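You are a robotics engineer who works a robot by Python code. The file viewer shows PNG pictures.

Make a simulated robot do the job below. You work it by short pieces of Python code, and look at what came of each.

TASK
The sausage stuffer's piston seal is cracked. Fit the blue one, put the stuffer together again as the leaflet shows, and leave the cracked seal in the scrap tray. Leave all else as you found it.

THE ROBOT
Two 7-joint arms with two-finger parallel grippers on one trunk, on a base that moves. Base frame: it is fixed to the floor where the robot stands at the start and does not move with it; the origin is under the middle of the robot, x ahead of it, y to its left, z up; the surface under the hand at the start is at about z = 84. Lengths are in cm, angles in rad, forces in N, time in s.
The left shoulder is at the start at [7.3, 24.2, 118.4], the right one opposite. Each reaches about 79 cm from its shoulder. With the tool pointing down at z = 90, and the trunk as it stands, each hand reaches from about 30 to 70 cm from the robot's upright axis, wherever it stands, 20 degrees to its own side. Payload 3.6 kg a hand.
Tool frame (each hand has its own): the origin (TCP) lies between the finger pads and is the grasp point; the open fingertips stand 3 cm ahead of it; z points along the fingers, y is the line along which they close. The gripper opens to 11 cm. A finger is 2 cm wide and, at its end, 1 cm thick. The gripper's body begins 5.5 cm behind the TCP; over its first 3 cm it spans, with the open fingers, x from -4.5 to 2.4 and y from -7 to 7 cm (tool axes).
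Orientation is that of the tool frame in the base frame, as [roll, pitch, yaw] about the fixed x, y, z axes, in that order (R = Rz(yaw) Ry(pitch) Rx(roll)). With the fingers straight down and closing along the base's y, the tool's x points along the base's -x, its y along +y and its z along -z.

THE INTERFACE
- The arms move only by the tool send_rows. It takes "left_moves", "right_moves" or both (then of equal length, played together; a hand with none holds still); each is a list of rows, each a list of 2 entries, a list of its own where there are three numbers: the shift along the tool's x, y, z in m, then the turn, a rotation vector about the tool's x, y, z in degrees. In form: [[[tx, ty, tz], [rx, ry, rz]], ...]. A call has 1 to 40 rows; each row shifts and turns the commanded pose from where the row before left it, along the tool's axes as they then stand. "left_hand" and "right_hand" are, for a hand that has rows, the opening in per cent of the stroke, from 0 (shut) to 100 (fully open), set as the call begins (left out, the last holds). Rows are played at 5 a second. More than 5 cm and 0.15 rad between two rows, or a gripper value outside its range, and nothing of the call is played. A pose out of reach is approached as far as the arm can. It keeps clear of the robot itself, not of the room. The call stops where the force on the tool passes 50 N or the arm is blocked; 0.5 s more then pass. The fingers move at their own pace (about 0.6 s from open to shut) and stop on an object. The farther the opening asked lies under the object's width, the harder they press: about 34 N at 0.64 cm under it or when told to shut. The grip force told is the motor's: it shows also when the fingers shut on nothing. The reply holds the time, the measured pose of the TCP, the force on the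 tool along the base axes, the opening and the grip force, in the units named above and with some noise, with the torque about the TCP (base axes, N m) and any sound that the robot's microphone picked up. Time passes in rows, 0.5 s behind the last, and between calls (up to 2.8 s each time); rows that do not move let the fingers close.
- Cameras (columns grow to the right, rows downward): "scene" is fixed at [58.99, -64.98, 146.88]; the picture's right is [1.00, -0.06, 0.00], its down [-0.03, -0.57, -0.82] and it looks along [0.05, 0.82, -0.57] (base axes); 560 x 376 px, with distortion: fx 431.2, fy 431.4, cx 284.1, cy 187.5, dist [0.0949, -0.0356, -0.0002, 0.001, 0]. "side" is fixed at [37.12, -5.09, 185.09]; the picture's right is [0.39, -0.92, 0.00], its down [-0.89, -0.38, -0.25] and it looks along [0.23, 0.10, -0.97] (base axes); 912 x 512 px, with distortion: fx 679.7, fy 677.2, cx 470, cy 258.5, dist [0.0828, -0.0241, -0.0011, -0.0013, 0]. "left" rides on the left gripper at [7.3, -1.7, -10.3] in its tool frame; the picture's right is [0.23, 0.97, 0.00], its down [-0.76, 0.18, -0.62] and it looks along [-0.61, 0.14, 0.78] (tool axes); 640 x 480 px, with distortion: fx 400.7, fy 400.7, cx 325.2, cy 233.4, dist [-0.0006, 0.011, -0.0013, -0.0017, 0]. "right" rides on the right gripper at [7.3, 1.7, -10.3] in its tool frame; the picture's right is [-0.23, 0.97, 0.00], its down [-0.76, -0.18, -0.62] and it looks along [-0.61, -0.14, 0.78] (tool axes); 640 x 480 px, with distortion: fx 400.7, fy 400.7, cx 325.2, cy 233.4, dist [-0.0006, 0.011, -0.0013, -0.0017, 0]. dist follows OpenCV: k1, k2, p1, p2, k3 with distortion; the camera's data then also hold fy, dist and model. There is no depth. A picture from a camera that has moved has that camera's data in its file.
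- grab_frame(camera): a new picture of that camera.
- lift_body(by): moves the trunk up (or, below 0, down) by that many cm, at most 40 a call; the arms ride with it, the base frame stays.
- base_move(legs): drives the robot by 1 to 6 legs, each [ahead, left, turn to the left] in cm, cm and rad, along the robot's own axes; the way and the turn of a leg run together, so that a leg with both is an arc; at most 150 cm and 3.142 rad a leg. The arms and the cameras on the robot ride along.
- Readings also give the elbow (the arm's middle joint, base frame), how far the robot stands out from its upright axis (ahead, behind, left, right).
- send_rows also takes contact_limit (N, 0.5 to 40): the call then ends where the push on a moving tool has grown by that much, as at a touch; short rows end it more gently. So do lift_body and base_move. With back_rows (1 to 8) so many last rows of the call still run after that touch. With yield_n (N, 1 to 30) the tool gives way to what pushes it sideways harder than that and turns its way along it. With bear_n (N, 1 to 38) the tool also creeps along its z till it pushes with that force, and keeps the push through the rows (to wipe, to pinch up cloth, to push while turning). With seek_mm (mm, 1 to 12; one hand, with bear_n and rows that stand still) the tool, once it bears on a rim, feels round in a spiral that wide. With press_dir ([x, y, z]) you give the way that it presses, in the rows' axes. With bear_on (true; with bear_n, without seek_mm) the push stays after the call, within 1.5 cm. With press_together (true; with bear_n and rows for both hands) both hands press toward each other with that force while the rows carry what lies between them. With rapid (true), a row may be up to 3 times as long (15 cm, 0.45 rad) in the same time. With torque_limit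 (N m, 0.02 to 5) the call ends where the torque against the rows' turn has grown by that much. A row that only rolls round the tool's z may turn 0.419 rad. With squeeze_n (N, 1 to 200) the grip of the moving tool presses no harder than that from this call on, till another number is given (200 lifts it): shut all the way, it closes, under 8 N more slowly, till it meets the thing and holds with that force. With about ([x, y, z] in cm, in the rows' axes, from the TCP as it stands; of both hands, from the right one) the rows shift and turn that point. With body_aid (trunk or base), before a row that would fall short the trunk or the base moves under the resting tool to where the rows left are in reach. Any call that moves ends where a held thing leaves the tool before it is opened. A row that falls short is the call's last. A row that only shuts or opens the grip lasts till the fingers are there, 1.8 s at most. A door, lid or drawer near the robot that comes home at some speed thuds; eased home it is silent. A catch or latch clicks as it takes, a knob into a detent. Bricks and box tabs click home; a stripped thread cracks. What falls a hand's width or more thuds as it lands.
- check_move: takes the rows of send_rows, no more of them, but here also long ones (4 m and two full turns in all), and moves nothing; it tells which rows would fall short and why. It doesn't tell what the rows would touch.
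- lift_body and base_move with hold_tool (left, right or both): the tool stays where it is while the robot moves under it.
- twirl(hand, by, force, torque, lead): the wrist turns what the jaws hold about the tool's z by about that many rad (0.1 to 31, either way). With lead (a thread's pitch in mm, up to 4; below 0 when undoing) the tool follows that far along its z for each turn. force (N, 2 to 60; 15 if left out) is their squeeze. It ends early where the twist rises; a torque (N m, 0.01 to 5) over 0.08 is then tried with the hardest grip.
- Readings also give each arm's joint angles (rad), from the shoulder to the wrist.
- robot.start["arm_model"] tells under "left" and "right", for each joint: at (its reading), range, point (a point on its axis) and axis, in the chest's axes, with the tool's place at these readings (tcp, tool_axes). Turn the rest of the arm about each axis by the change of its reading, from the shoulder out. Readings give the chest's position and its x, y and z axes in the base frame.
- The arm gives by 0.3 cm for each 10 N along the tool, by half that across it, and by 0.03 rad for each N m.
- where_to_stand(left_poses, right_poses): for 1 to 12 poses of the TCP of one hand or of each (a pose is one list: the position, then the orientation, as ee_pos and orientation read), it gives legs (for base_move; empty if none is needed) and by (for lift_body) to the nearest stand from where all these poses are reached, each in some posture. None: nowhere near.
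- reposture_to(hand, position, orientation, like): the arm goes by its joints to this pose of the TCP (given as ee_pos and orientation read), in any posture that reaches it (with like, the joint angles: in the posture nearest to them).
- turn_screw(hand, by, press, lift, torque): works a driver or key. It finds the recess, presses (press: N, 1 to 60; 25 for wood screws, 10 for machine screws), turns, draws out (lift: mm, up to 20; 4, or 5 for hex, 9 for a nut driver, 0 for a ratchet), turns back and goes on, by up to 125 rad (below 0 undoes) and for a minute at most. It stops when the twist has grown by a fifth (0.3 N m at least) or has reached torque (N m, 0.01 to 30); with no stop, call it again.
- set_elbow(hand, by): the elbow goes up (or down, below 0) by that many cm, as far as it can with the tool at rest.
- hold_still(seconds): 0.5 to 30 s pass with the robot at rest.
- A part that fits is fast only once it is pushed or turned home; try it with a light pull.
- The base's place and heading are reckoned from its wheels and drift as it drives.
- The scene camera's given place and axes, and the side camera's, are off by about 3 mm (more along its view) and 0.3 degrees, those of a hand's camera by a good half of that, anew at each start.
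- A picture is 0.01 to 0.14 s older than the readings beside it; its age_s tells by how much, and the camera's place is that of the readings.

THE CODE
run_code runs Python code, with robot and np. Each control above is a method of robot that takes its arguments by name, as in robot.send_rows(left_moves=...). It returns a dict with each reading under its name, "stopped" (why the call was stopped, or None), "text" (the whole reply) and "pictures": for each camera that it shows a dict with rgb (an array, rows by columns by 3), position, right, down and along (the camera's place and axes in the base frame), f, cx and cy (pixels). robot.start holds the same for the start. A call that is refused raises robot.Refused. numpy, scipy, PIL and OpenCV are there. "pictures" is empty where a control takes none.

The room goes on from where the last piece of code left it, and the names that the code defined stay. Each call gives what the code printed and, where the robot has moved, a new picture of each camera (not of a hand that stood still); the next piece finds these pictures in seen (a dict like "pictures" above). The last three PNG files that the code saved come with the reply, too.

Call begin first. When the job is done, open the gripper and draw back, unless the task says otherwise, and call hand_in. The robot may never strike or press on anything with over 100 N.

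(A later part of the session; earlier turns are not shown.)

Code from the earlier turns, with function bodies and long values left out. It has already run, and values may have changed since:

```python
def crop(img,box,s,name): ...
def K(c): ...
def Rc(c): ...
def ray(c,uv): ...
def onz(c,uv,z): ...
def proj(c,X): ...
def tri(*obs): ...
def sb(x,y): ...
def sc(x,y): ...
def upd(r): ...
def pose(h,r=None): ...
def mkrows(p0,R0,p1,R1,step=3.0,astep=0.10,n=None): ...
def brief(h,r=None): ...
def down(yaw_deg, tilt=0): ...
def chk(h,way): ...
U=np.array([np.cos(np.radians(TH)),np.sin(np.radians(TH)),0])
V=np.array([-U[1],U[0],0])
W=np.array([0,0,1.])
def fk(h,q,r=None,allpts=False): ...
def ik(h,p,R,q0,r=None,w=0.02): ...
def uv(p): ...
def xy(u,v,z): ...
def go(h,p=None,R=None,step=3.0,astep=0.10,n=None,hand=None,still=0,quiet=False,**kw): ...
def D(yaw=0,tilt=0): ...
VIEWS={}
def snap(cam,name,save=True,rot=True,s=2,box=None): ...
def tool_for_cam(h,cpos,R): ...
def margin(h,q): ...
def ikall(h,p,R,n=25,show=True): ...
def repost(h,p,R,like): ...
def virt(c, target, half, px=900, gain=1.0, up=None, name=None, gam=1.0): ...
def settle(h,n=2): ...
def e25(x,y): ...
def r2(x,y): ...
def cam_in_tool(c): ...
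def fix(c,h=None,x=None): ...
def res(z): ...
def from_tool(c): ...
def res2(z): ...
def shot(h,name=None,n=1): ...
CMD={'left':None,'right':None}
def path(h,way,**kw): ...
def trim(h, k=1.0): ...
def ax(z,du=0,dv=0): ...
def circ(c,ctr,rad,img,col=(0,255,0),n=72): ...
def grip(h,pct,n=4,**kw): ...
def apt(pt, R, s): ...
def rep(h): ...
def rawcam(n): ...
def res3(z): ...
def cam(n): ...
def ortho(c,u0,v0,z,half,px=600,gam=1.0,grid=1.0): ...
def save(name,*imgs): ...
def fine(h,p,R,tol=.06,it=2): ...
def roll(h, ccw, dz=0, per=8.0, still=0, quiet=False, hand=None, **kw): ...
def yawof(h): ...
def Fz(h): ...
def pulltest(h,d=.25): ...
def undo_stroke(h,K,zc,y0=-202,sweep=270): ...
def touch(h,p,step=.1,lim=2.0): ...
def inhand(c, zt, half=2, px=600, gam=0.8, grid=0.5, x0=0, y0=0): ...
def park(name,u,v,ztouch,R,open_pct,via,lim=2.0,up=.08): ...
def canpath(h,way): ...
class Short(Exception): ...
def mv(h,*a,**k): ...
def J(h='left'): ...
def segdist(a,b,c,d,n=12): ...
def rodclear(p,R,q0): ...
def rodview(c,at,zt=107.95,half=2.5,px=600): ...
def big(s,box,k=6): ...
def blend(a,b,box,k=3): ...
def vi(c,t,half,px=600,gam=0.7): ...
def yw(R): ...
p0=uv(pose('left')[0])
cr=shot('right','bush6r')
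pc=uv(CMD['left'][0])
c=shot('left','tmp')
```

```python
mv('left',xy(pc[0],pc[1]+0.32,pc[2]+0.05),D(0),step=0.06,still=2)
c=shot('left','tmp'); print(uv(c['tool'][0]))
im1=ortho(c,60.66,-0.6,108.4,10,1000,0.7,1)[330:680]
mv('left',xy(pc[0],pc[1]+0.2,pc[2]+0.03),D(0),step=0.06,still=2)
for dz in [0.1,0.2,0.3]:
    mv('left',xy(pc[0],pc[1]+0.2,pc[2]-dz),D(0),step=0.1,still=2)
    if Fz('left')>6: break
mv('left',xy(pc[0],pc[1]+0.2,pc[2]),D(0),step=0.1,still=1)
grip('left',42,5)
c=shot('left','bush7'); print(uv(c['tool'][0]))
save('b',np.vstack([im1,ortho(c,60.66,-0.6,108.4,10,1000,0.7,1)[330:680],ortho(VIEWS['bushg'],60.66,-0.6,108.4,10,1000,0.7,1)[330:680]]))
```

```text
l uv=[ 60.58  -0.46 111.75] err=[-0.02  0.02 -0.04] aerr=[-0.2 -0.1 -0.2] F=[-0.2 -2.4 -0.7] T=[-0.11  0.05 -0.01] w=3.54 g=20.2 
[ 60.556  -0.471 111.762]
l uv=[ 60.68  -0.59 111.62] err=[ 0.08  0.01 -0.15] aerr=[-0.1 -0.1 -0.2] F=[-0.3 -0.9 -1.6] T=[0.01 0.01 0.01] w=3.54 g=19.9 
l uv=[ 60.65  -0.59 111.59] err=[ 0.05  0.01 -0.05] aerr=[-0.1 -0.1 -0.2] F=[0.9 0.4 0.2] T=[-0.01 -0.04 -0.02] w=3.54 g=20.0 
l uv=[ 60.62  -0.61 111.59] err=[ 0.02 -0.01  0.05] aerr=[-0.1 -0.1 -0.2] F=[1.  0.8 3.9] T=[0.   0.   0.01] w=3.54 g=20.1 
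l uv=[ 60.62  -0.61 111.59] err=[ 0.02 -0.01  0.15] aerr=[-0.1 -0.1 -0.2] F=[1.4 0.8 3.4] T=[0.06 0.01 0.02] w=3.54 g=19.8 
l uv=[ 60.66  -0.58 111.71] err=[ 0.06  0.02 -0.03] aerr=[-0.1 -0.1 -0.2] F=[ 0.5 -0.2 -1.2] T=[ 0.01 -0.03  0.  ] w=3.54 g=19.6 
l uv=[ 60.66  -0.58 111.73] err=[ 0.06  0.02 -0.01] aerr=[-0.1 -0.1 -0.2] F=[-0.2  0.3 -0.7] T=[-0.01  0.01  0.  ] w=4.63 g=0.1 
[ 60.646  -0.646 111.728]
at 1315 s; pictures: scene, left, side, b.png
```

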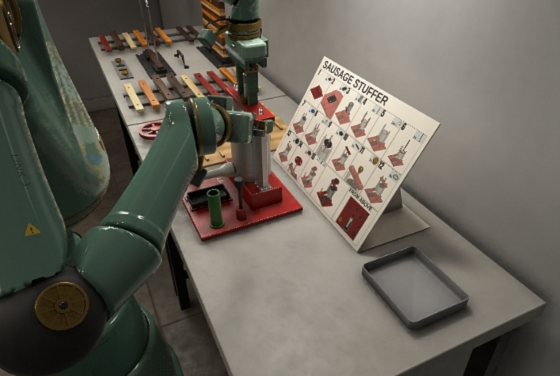

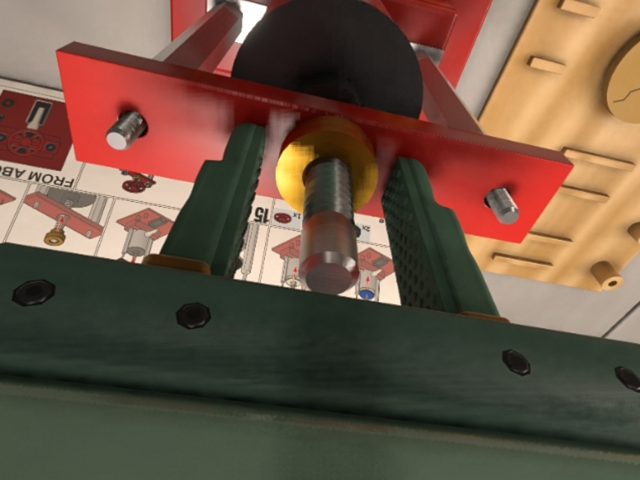

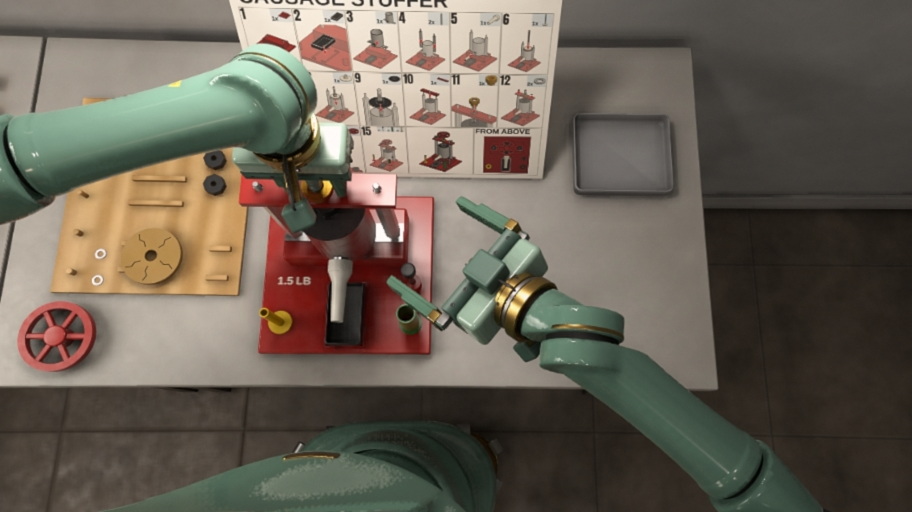

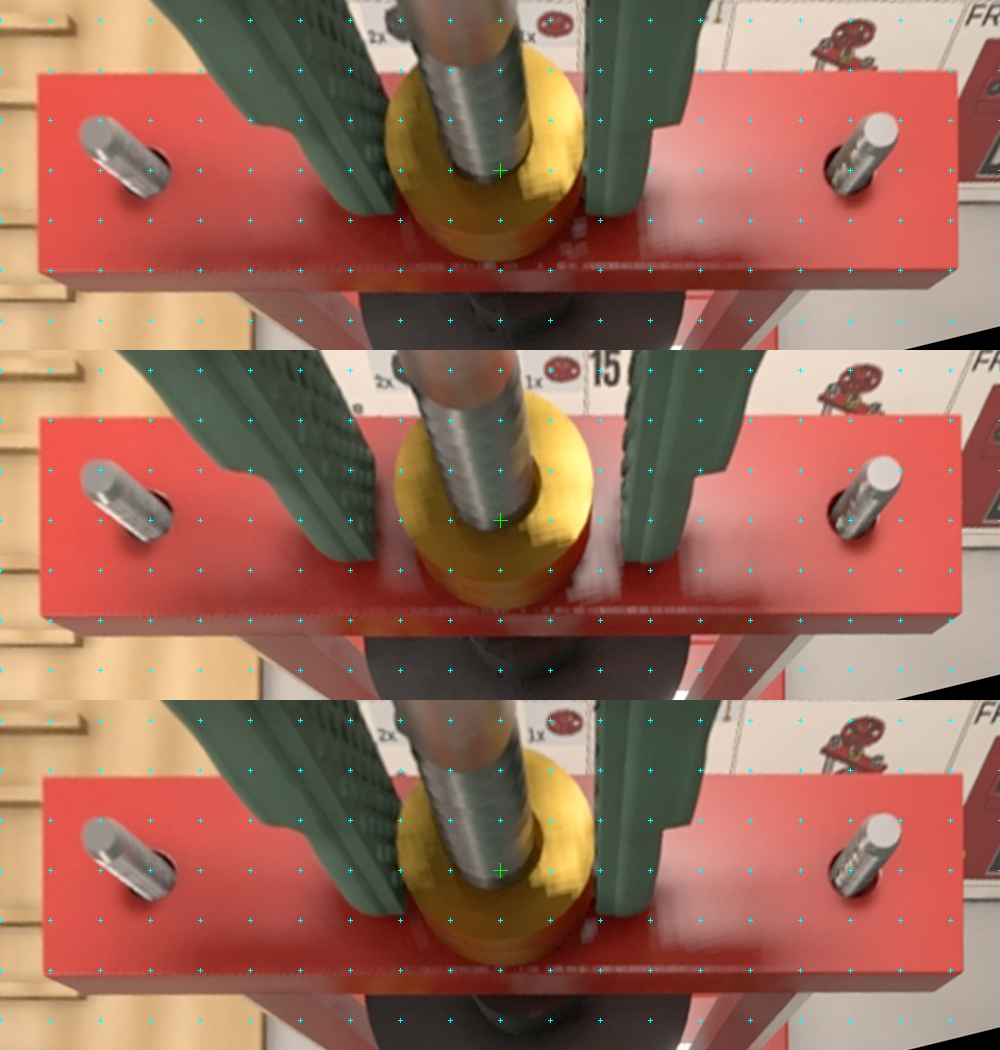

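```python
mv('left',xy(60.6,-0.6,120.5),D(0),step=1.0)
way=[(xy(59,14,120.5),D(0)),(xy(57,30,106),D(0)),(xy(54.23,36.0,92),D(0))]
print(canpath('left',way))
path('left',way,hand=22)
fine('left',xy(54.23,36.0,89.5),D(0))
print(J('left'))
c=shot('left','wa1')
save('a',ortho(c,54.23,36.0,84.93,2,600,0.9,0.5),inhand(VIEWS['wLh'],2.87,2),inhand(VIEWS['wRh2'],2.87,2))
```

```text
l uv=[ 60.67  -0.57 120.44] err=[ 0.07  0.03 -0.06] aerr=[-0.1 -0.1 -0.1] F=[0.4 0.1 0.1] T=[0.   0.05 0.  ] w=4.63 g=0.0 
True
l uv=[54.12 36.14 92.18] err=[-0.11  0.14  0.18] aerr=[ 0.1 -0.  -0.2] F=[-0.5  0.1  0.4] T=[ 0.02  0.03 -0.04] w=2.44 g=0.0 
l uv=[54.2  36.03 89.4 ] err=[-0.03  0.03 -0.1 ] aerr=[ 0.1 -0.  -0.1] F=[-0.4 -0.  -0.8] T=[-0.   -0.01 -0.01] w=2.44 g=0.1 
[ 0.85  1.03 -1.36  1.59  1.54 -1.34  0.96] elbow [ 31.  48. 122.] chest z 134.0
None
at 1325 s; pictures: scene, left, side, a.png
```

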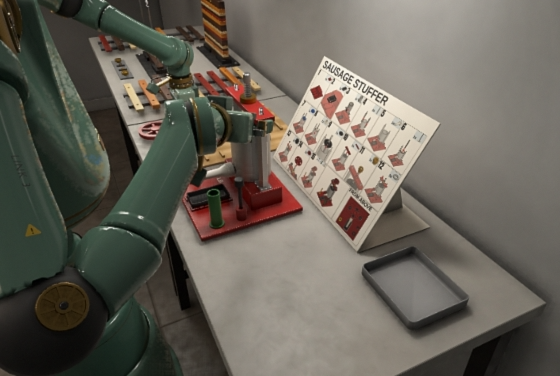

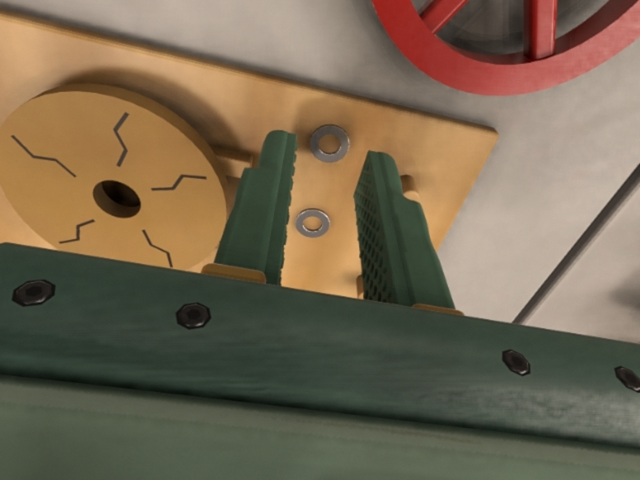

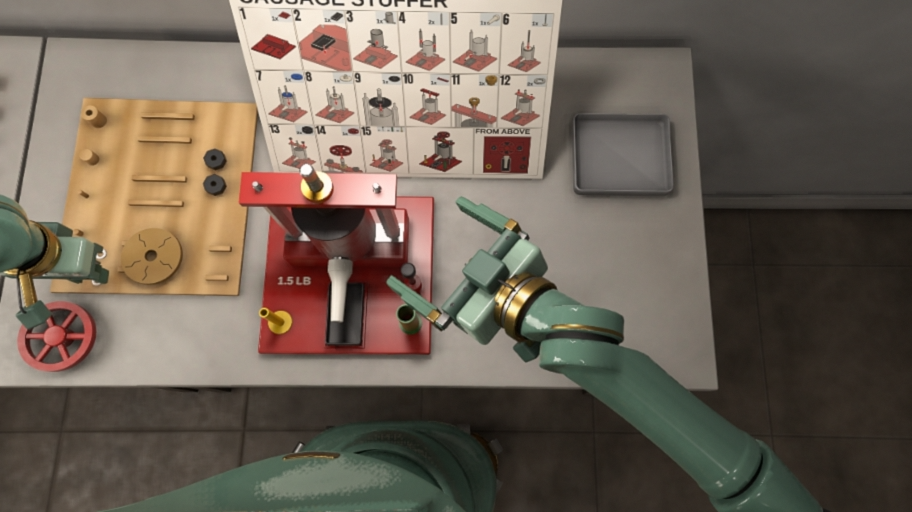

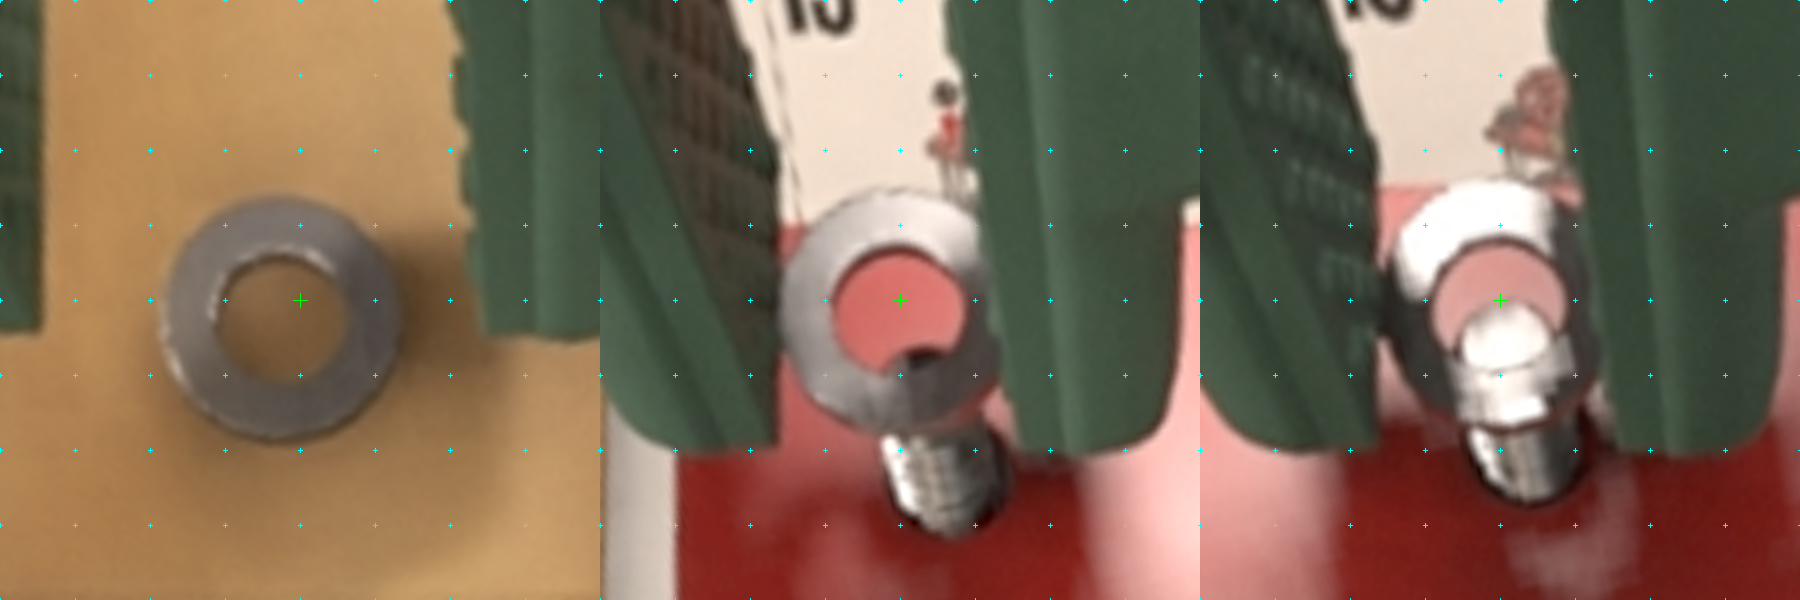

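```python
def pick_washer(u,v,name,fz=2.5):
    mv('left',xy(u,v,88.3),D(0),step=0.4,hand=19,quiet=True)
    fine('left',xy(u,v,88.2),D(0))
    c=shot('left',name+'0'); print('est',uv(c['tool'][0]))
    f0=Fz('left')
    touch('left',xy(u,v,87.5),step=0.08,lim=2.0)
    p=uv(CMD['left'][0])
    for k in range(4):
        mv('left',xy(p[0],p[1],p[2]-0.05*(k+1)),D(0),step=0.1,still=3)
        if Fz('left')>fz: break
    c=shot('left',name+'1')
    return c
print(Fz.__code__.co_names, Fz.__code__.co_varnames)
c=pick_washer(54.12,36.13,'wa')
save('a',inhand(c,2.87,2))
```

```text
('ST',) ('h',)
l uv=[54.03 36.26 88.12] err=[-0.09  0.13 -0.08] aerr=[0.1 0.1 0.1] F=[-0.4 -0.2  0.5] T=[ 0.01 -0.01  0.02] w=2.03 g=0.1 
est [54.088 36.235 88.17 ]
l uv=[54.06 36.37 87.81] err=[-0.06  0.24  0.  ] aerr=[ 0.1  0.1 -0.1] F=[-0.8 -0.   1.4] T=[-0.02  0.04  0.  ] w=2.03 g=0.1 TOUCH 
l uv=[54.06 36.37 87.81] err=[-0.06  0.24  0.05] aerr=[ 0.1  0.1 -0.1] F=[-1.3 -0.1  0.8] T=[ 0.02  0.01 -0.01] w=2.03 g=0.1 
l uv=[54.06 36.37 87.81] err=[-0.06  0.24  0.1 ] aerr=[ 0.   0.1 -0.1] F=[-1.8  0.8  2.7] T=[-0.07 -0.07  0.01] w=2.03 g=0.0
at 1334 s; pictures: scene, left, side, a.png
```

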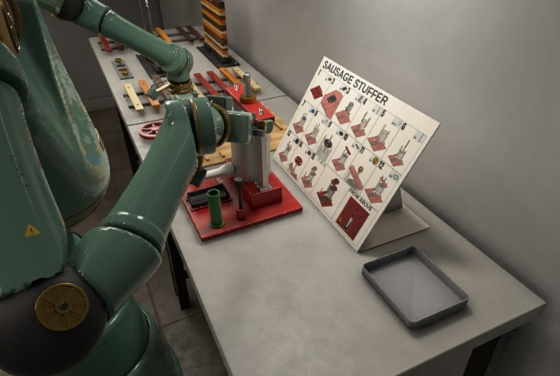

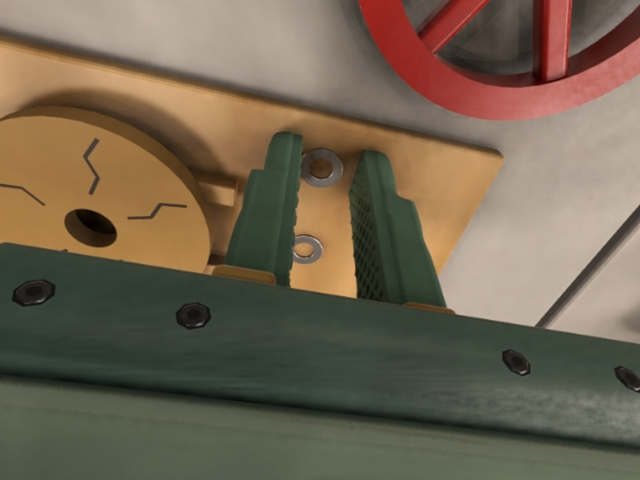

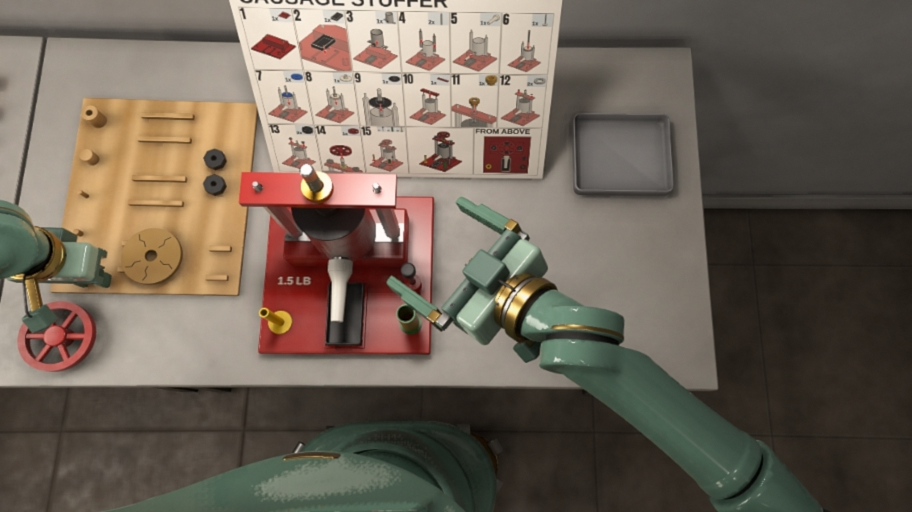

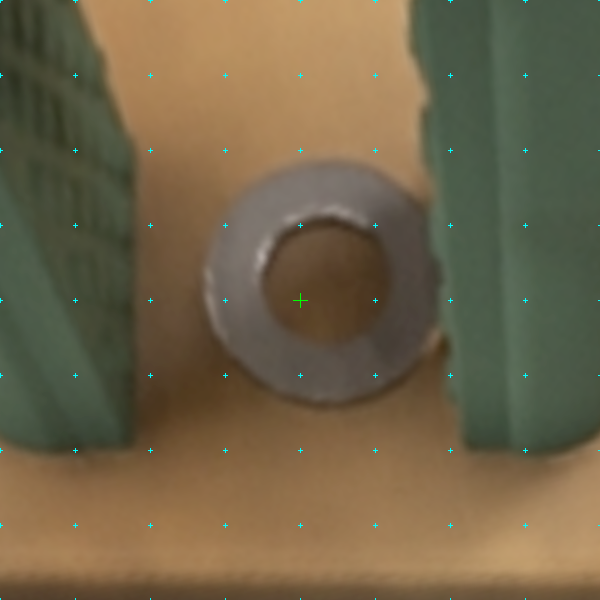

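```python
grip('left',0,8,squeeze_n=7)
c0=shot('left','wag')
p=uv(CMD['left'][0])
mv('left',xy(p[0],p[1],88.3),D(0),step=0.1)
c1=shot('left','tmp')
mv('left',xy(p[0],p[1],90.5),D(0),step=0.3,still=3)
c=shot('left','wah')
save('a',inhand(c0,2.87,2),inhand(c1,2.87,2),inhand(c,2.87,2))
```

```text
l uv=[54.18 36.17 87.76] err=[0.06 0.04 0.05] aerr=[ 0.   0.1 -0.1] F=[-0.6 -0.3  2.7] T=[ 0.02 -0.03  0.01] w=1.45 g=8.9 
l uv=[54.09 36.21 88.29] err=[-0.03  0.08 -0.01] aerr=[ 0.   0.1 -0.1] F=[0.  0.1 0. ] T=[0.05 0.01 0.03] w=1.45 g=9.5 
l uv=[54.21 36.32 90.55] err=[0.09 0.19 0.05] aerr=[ 0.   0.1 -0.1] F=[-0.1  0.6  0.5] T=[0.02 0.   0.01] w=1.45 g=9.2
at 1342 s; pictures: scene, left, side, a.png
```

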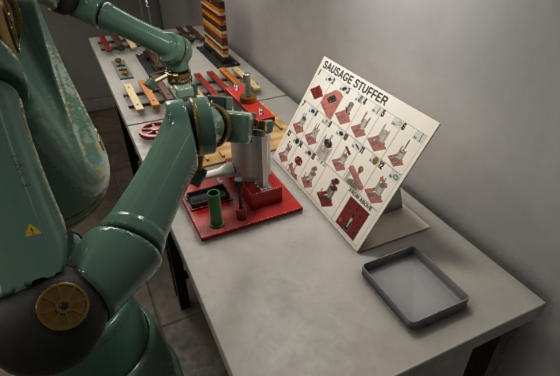

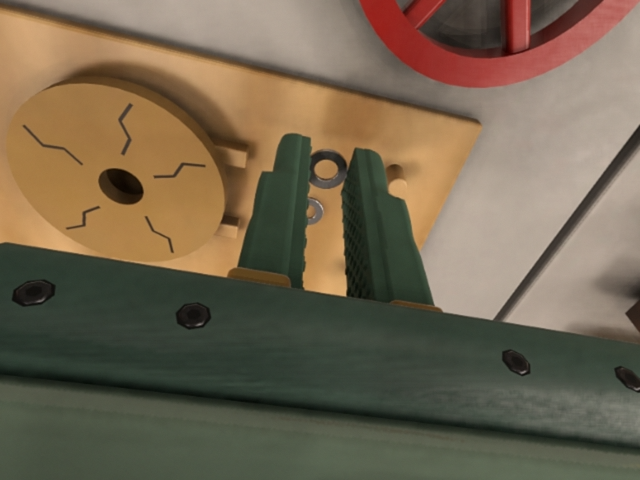

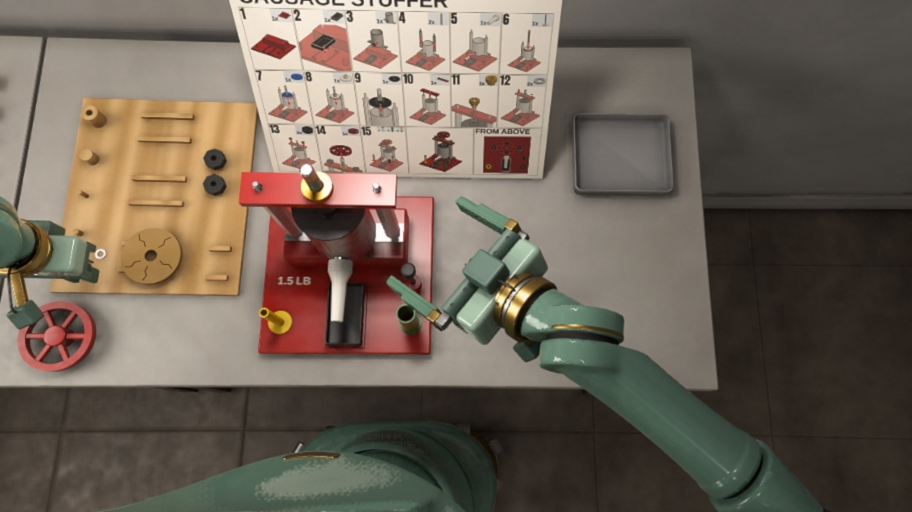

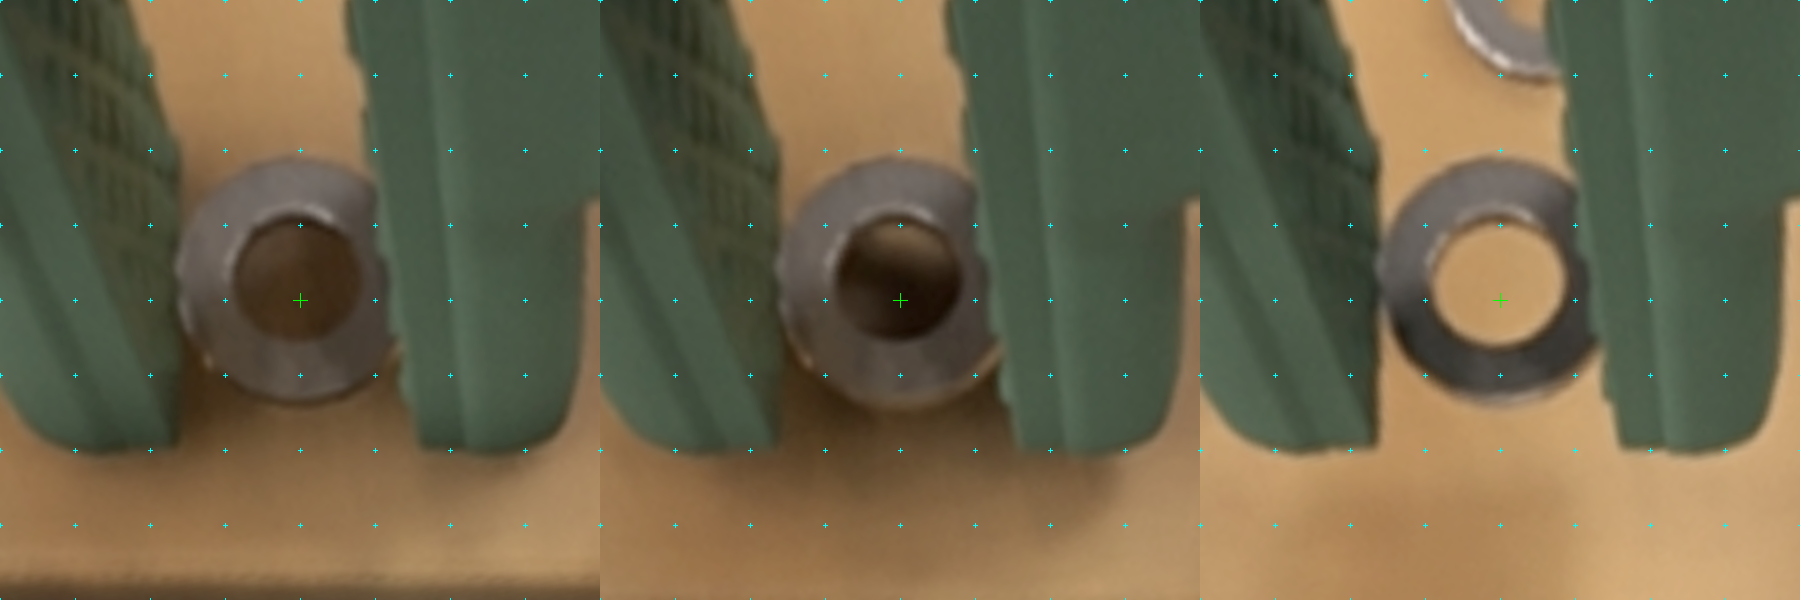

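```python
way=[(xy(56,30,100),D(0)),(xy(59,15,116),D(0)),(xy(60.47,6.40,116),D(0))]
print(canpath('left',way))
path('left',way,step=1.5)
fine('left',xy(60.47,6.40,114.6),D(0))
c=shot('left','wa2'); cr=shot('right','wa2r')
pt=uv(c['tool'][0]); print(pt)
save('a',inhand(c,2.87,2),inhand(c,pt[2]-109.8,2),vi(cr,xy(60.62,6.41,110.5),2))
```

```text
True
l uv=[ 60.25   6.54 116.24] err=[-0.22  0.14  0.24] aerr=[ 0.1  0.1 -0.1] F=[-1.3  0.2 -0.2] T=[-0.03  0.   -0.01] w=1.45 g=9.5 
l uv=[ 60.44   6.48 114.45] err=[-0.03  0.08 -0.15] aerr=[ 0.   0.1 -0.1] F=[ 0.4 -0.5  0.2] T=[ 0.    0.01 -0.04] w=1.45 g=9.3 
[ 60.473   6.382 114.555]
at 1352 s; pictures: scene, left, side, a.png
```

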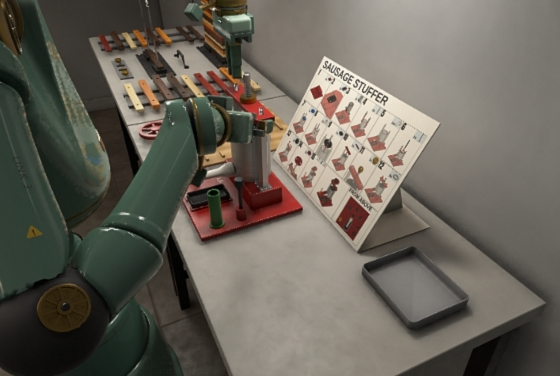

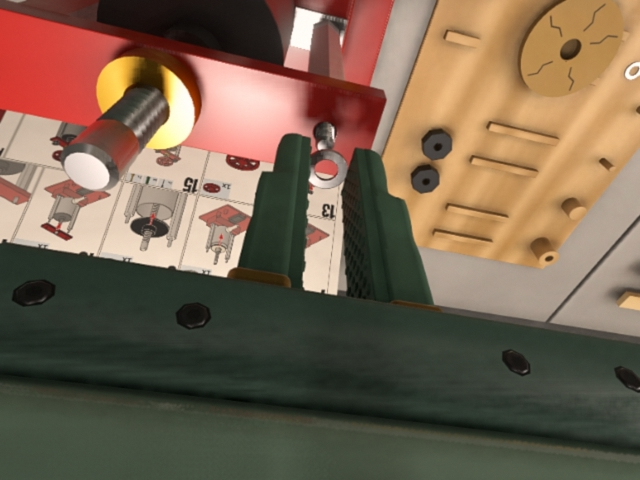

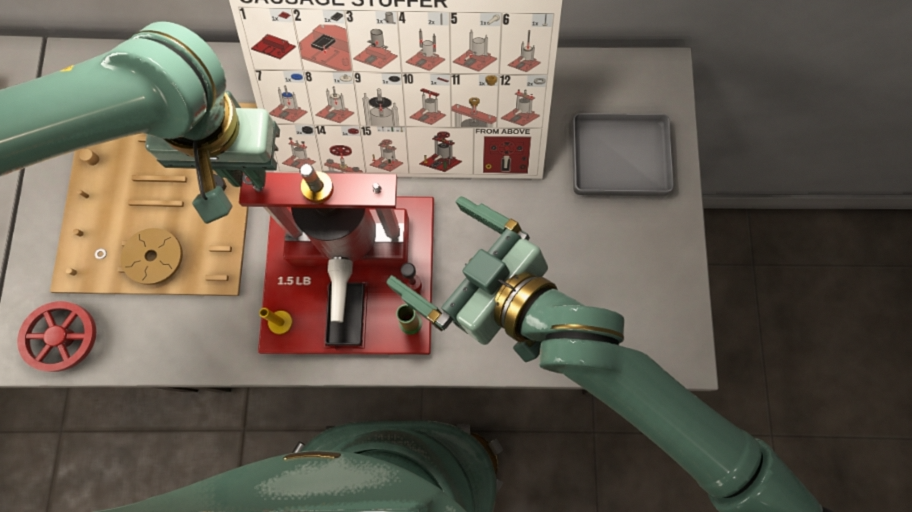

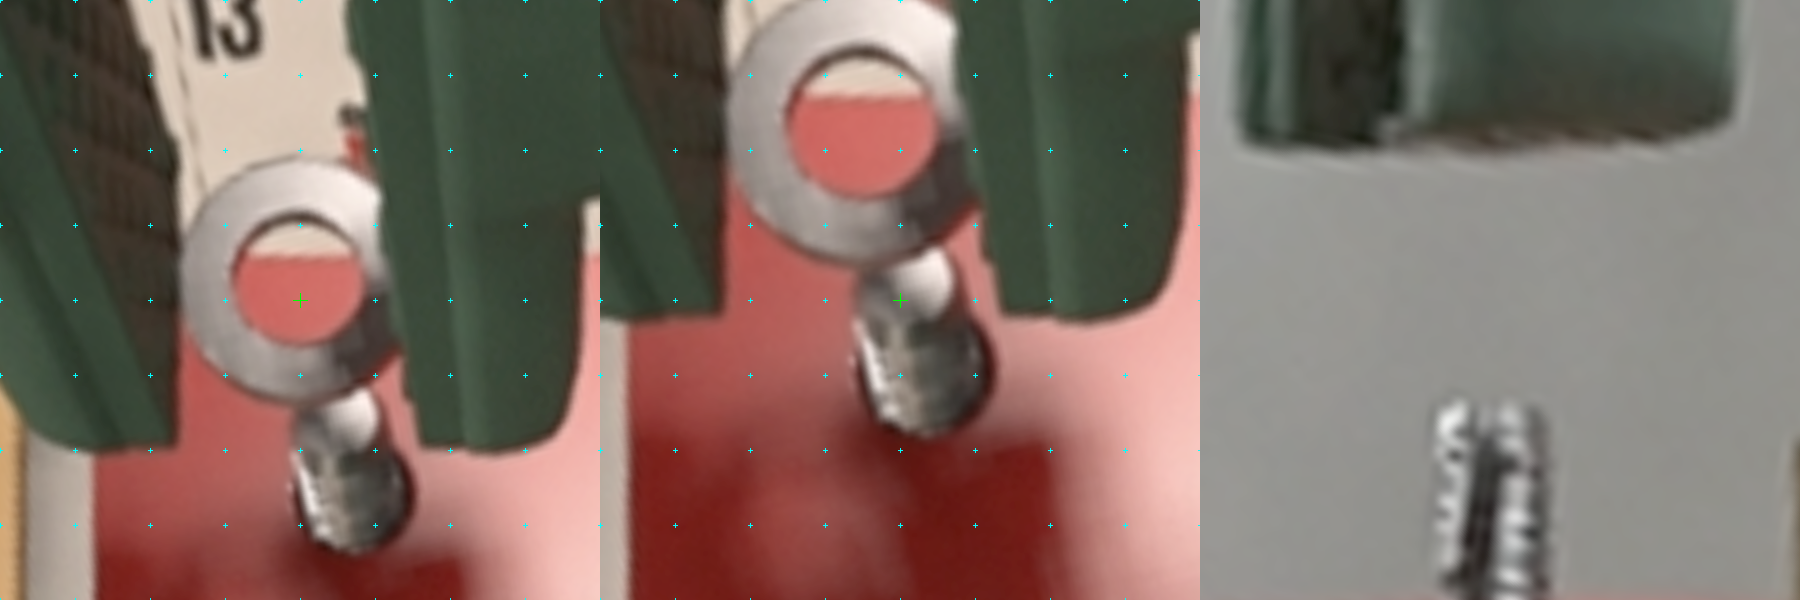

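```python
def nudge(du=0,dv=0,dz=0,step=0.15,still=2,**kw):
    p,R=CMD['left']
    return mv('left',p+U*du+V*dv+W*dz,R,step=step,still=still,**kw)
nudge(-0.02,-0.06,-1.5,step=0.2)
c=shot('left','wa3'); cr=shot('right','wa3r')
pt=uv(c['tool'][0]); print(pt)
save('a',inhand(c,2.87,1.2,grid=0.2),inhand(c,pt[2]-109.8,1.2,grid=0.2),vi(cr,xy(60.62,6.41,110),2))
```

```text
l uv=[ 60.45   6.5  113.05] err=[ 0.    0.16 -0.05] aerr=[ 0.   0.1 -0.1] F=[ 0.6 -0.1 -0.2] T=[-0.02  0.01 -0.01] w=1.45 g=9.3 
[ 60.461   6.457 113.15 ]
at 1355 s; pictures: scene, left, side, a.png
```

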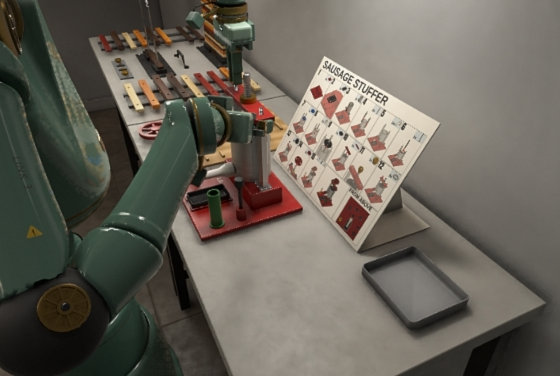

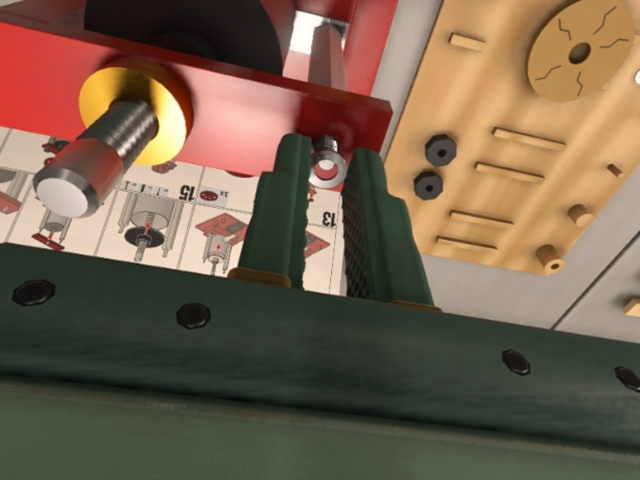

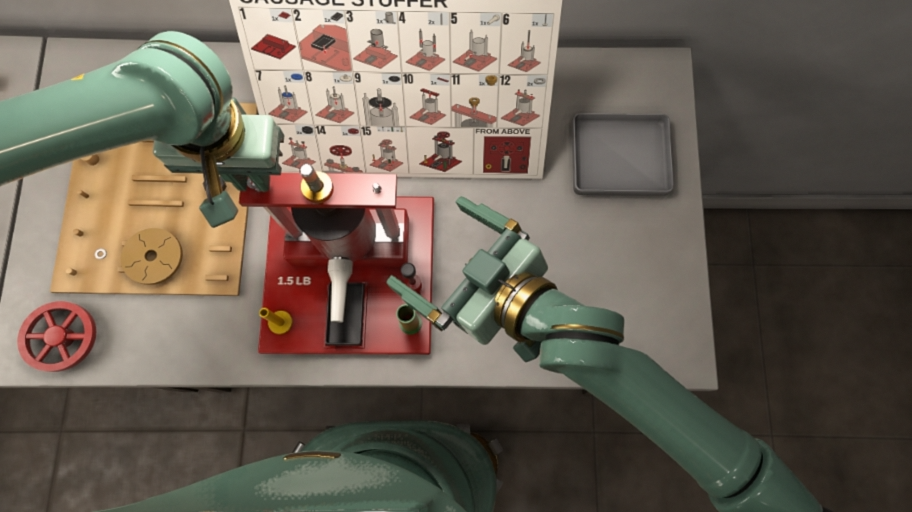

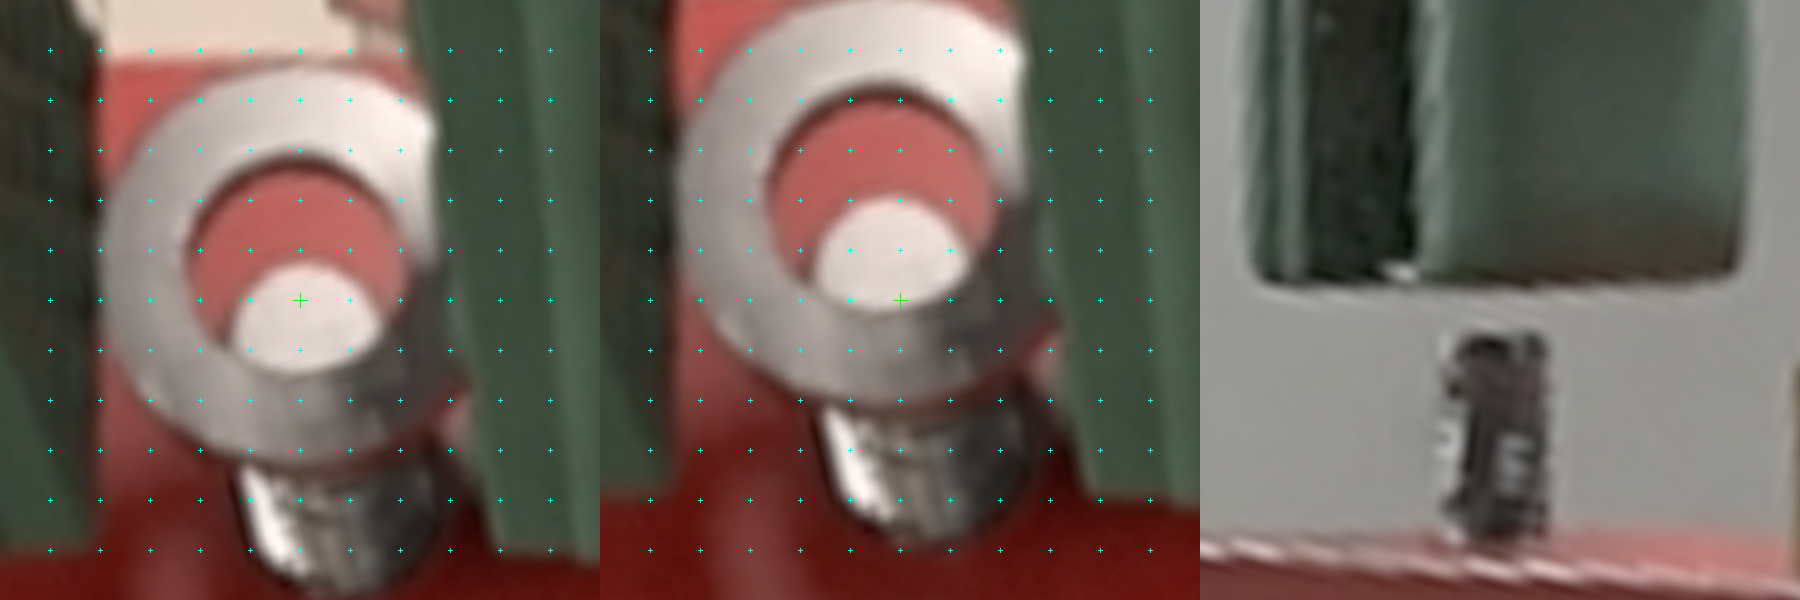

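```python
nudge(-0.03,0.01,-0.3,step=0.1)
c0=shot('left','tmp')
nudge(0,0,-0.5,step=0.08,contact_limit=2)
c=shot('left','wa4'); cr=shot('right','wa4r')
pt=uv(c['tool'][0]); print(pt)
save('a',inhand(c0,2.87,1.2,grid=0.2),inhand(c,2.87,1.2,grid=0.2),vi(cr,xy(60.62,6.41,109.5),2))
```

```text
l uv=[ 60.48   6.44 112.68] err=[ 0.06  0.09 -0.12] aerr=[ 0.   0.1 -0.1] F=[0.2 0.1 0. ] T=[-0.   -0.01 -0.01] w=1.45 g=9.1 
l uv=[ 60.43   6.39 112.26] err=[ 0.01  0.04 -0.04] aerr=[ 0.   0.1 -0.1] F=[-0.6  0.   0. ] T=[-0.04 -0.01  0.02] w=1.45 g=9.1 
[ 60.385   6.266 112.289]
at 1360 s; pictures: scene, left, side, a.png
```

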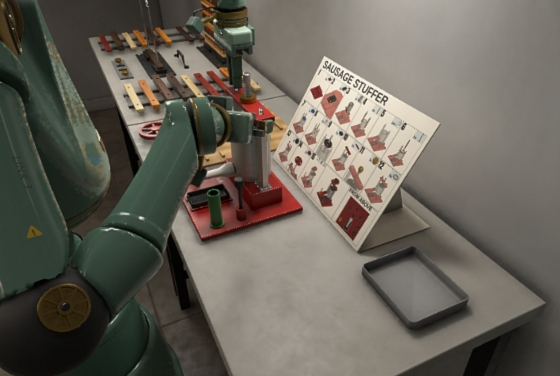

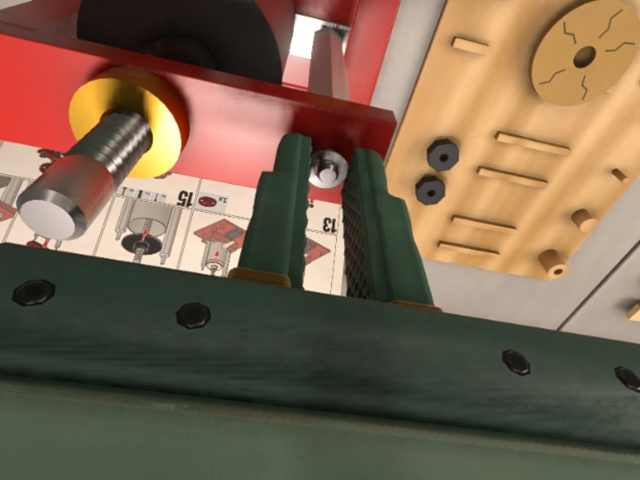

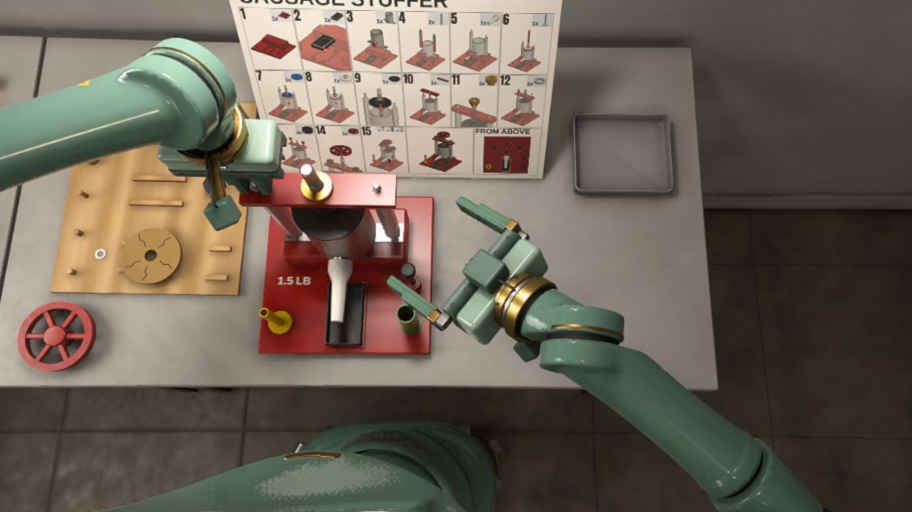

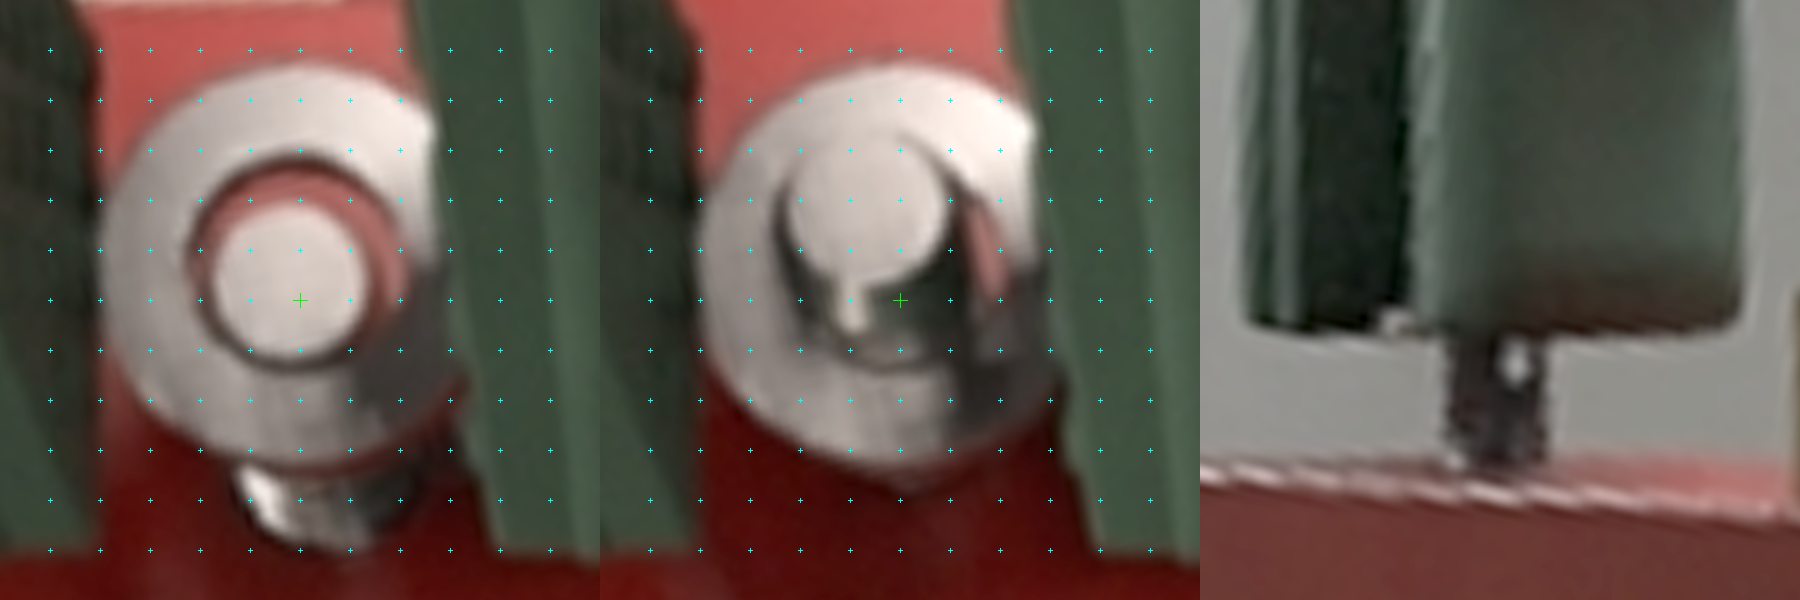

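```python
nudge(0.0,0.04,-0.7,step=0.1,contact_limit=2.5)
p=uv(CMD['left'][0])
touch('left',xy(p[0],p[1],111.2),step=0.06,lim=2.0)
nudge(0,0,0.06,still=1)
grip('left',22,5)
nudge(0,0,3.5,step=0.5)
c=shot('left','wa5'); cr=shot('right','wa5r')
save('a',ortho(c,60.62,6.41,108.55,2,600,0.8,0.5),vi(cr,xy(60.62,6.41,109),2))
```

```text
l uv=[ 60.51   6.41 111.6 ] err=[0.09 0.02 0.  ] aerr=[ 0.   0.1 -0.1] F=[-0.1  0.5  0.1] T=[0.02 0.   0.05] w=1.45 g=9.5 
l uv=[ 60.37   6.37 111.42] err=[-0.05 -0.02  0.  ] aerr=[ 0.   0.1 -0.1] F=[-1.1  0.9  1.5] T=[ 0.01 -0.    0.03] w=1.45 g=9.1 TOUCH 
l uv=[ 60.41   6.37 111.46] err=[-0.01 -0.02 -0.02] aerr=[ 0.   0.1 -0.1] F=[0.7 0.6 0.4] T=[0.04 0.02 0.  ] w=1.45 g=9.1 
l uv=[ 60.37   6.36 111.51] err=[-0.05 -0.03  0.03] aerr=[ 0.   0.1 -0.1] F=[-0.1 -0.1 -0.6] T=[ 0.01 -0.04 -0.02] w=2.43 g=0.0 
l uv=[ 60.34   6.43 114.93] err=[-0.08  0.04 -0.05] aerr=[ 0.   0.1 -0.1] F=[-0.6 -0.1 -0.1] T=[-0.02  0.01 -0.02] w=2.43 g=0.0
at 1369 s; pictures: scene, left, side, a.png
```

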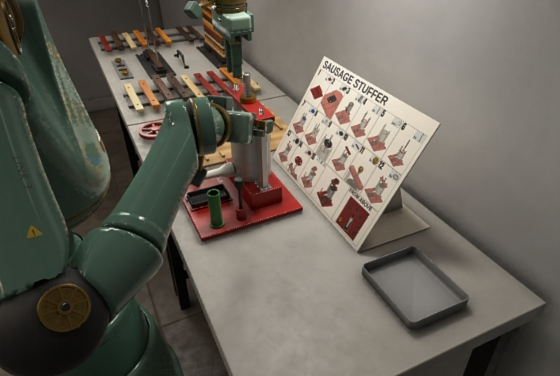

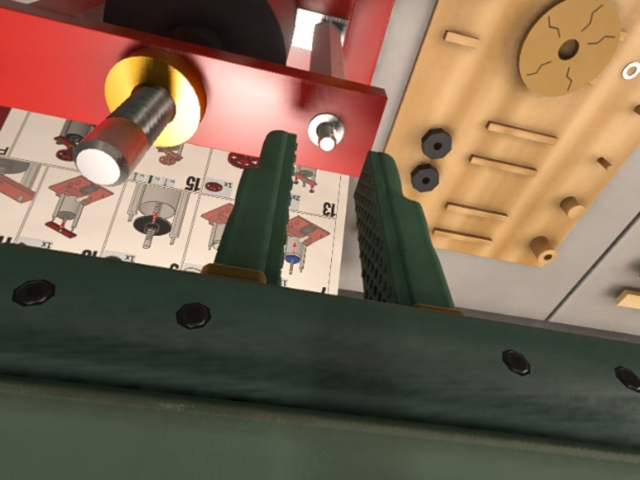

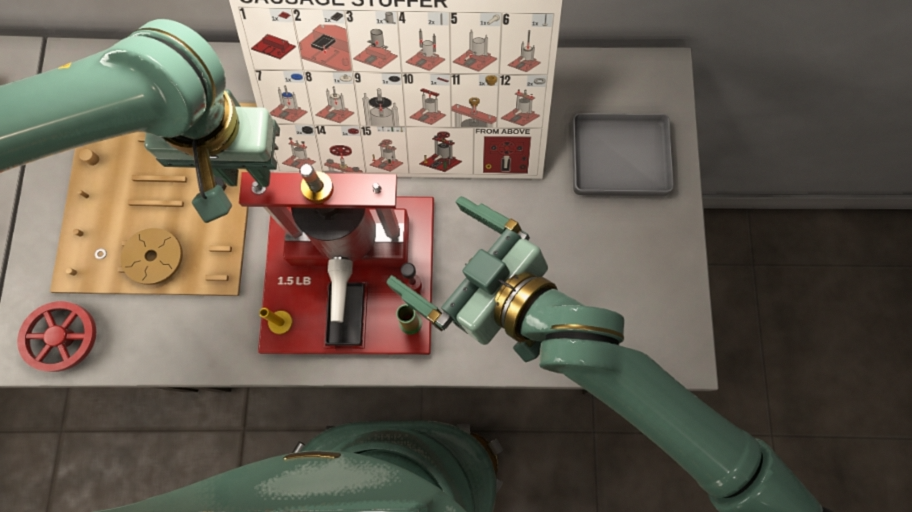

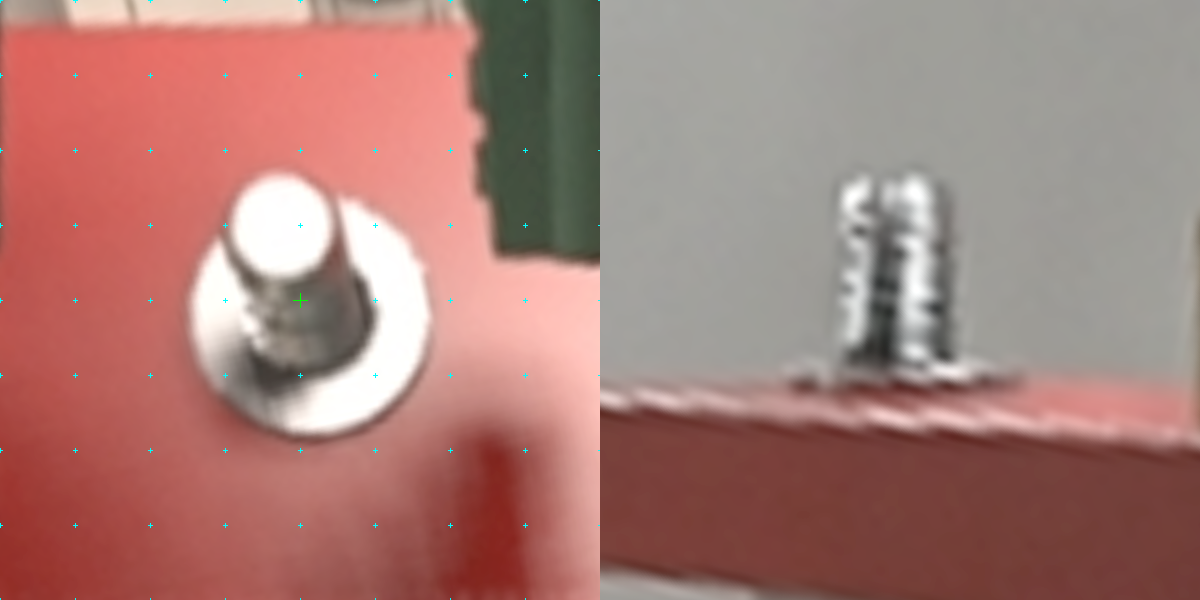

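```python
way=[(xy(59,15,116),D(0)),(xy(58,30,104),D(0)),(xy(58.2,36.2,92),D(0))]
print(canpath('left',way))
path('left',way,hand=22)
fine('left',xy(58.2,36.2,89.3),D(0))
c=shot('left','wb1')
pt=uv(c['tool'][0]); print(pt)
save('a',ortho(c,58.2,36.2,84.93,2,600,0.9,0.5),inhand(c,pt[2]-84.93,2))
```

```text
True
l uv=[58.26 36.17 91.92] err=[ 0.06 -0.03 -0.08] aerr=[-0.   0.1 -0.2] F=[0.5 0.1 0.6] T=[ 0.01  0.01 -0.01] w=2.43 g=0.0 
l uv=[58.25 36.24 89.35] err=[0.05 0.04 0.05] aerr=[ 0.  -0.  -0.2] F=[0.4 0.6 0.8] T=[ 0.01  0.01 -0.02] w=2.43 g=0.0 
[58.202 36.2   89.367]
at 1377 s; pictures: scene, left, side, a.png
```

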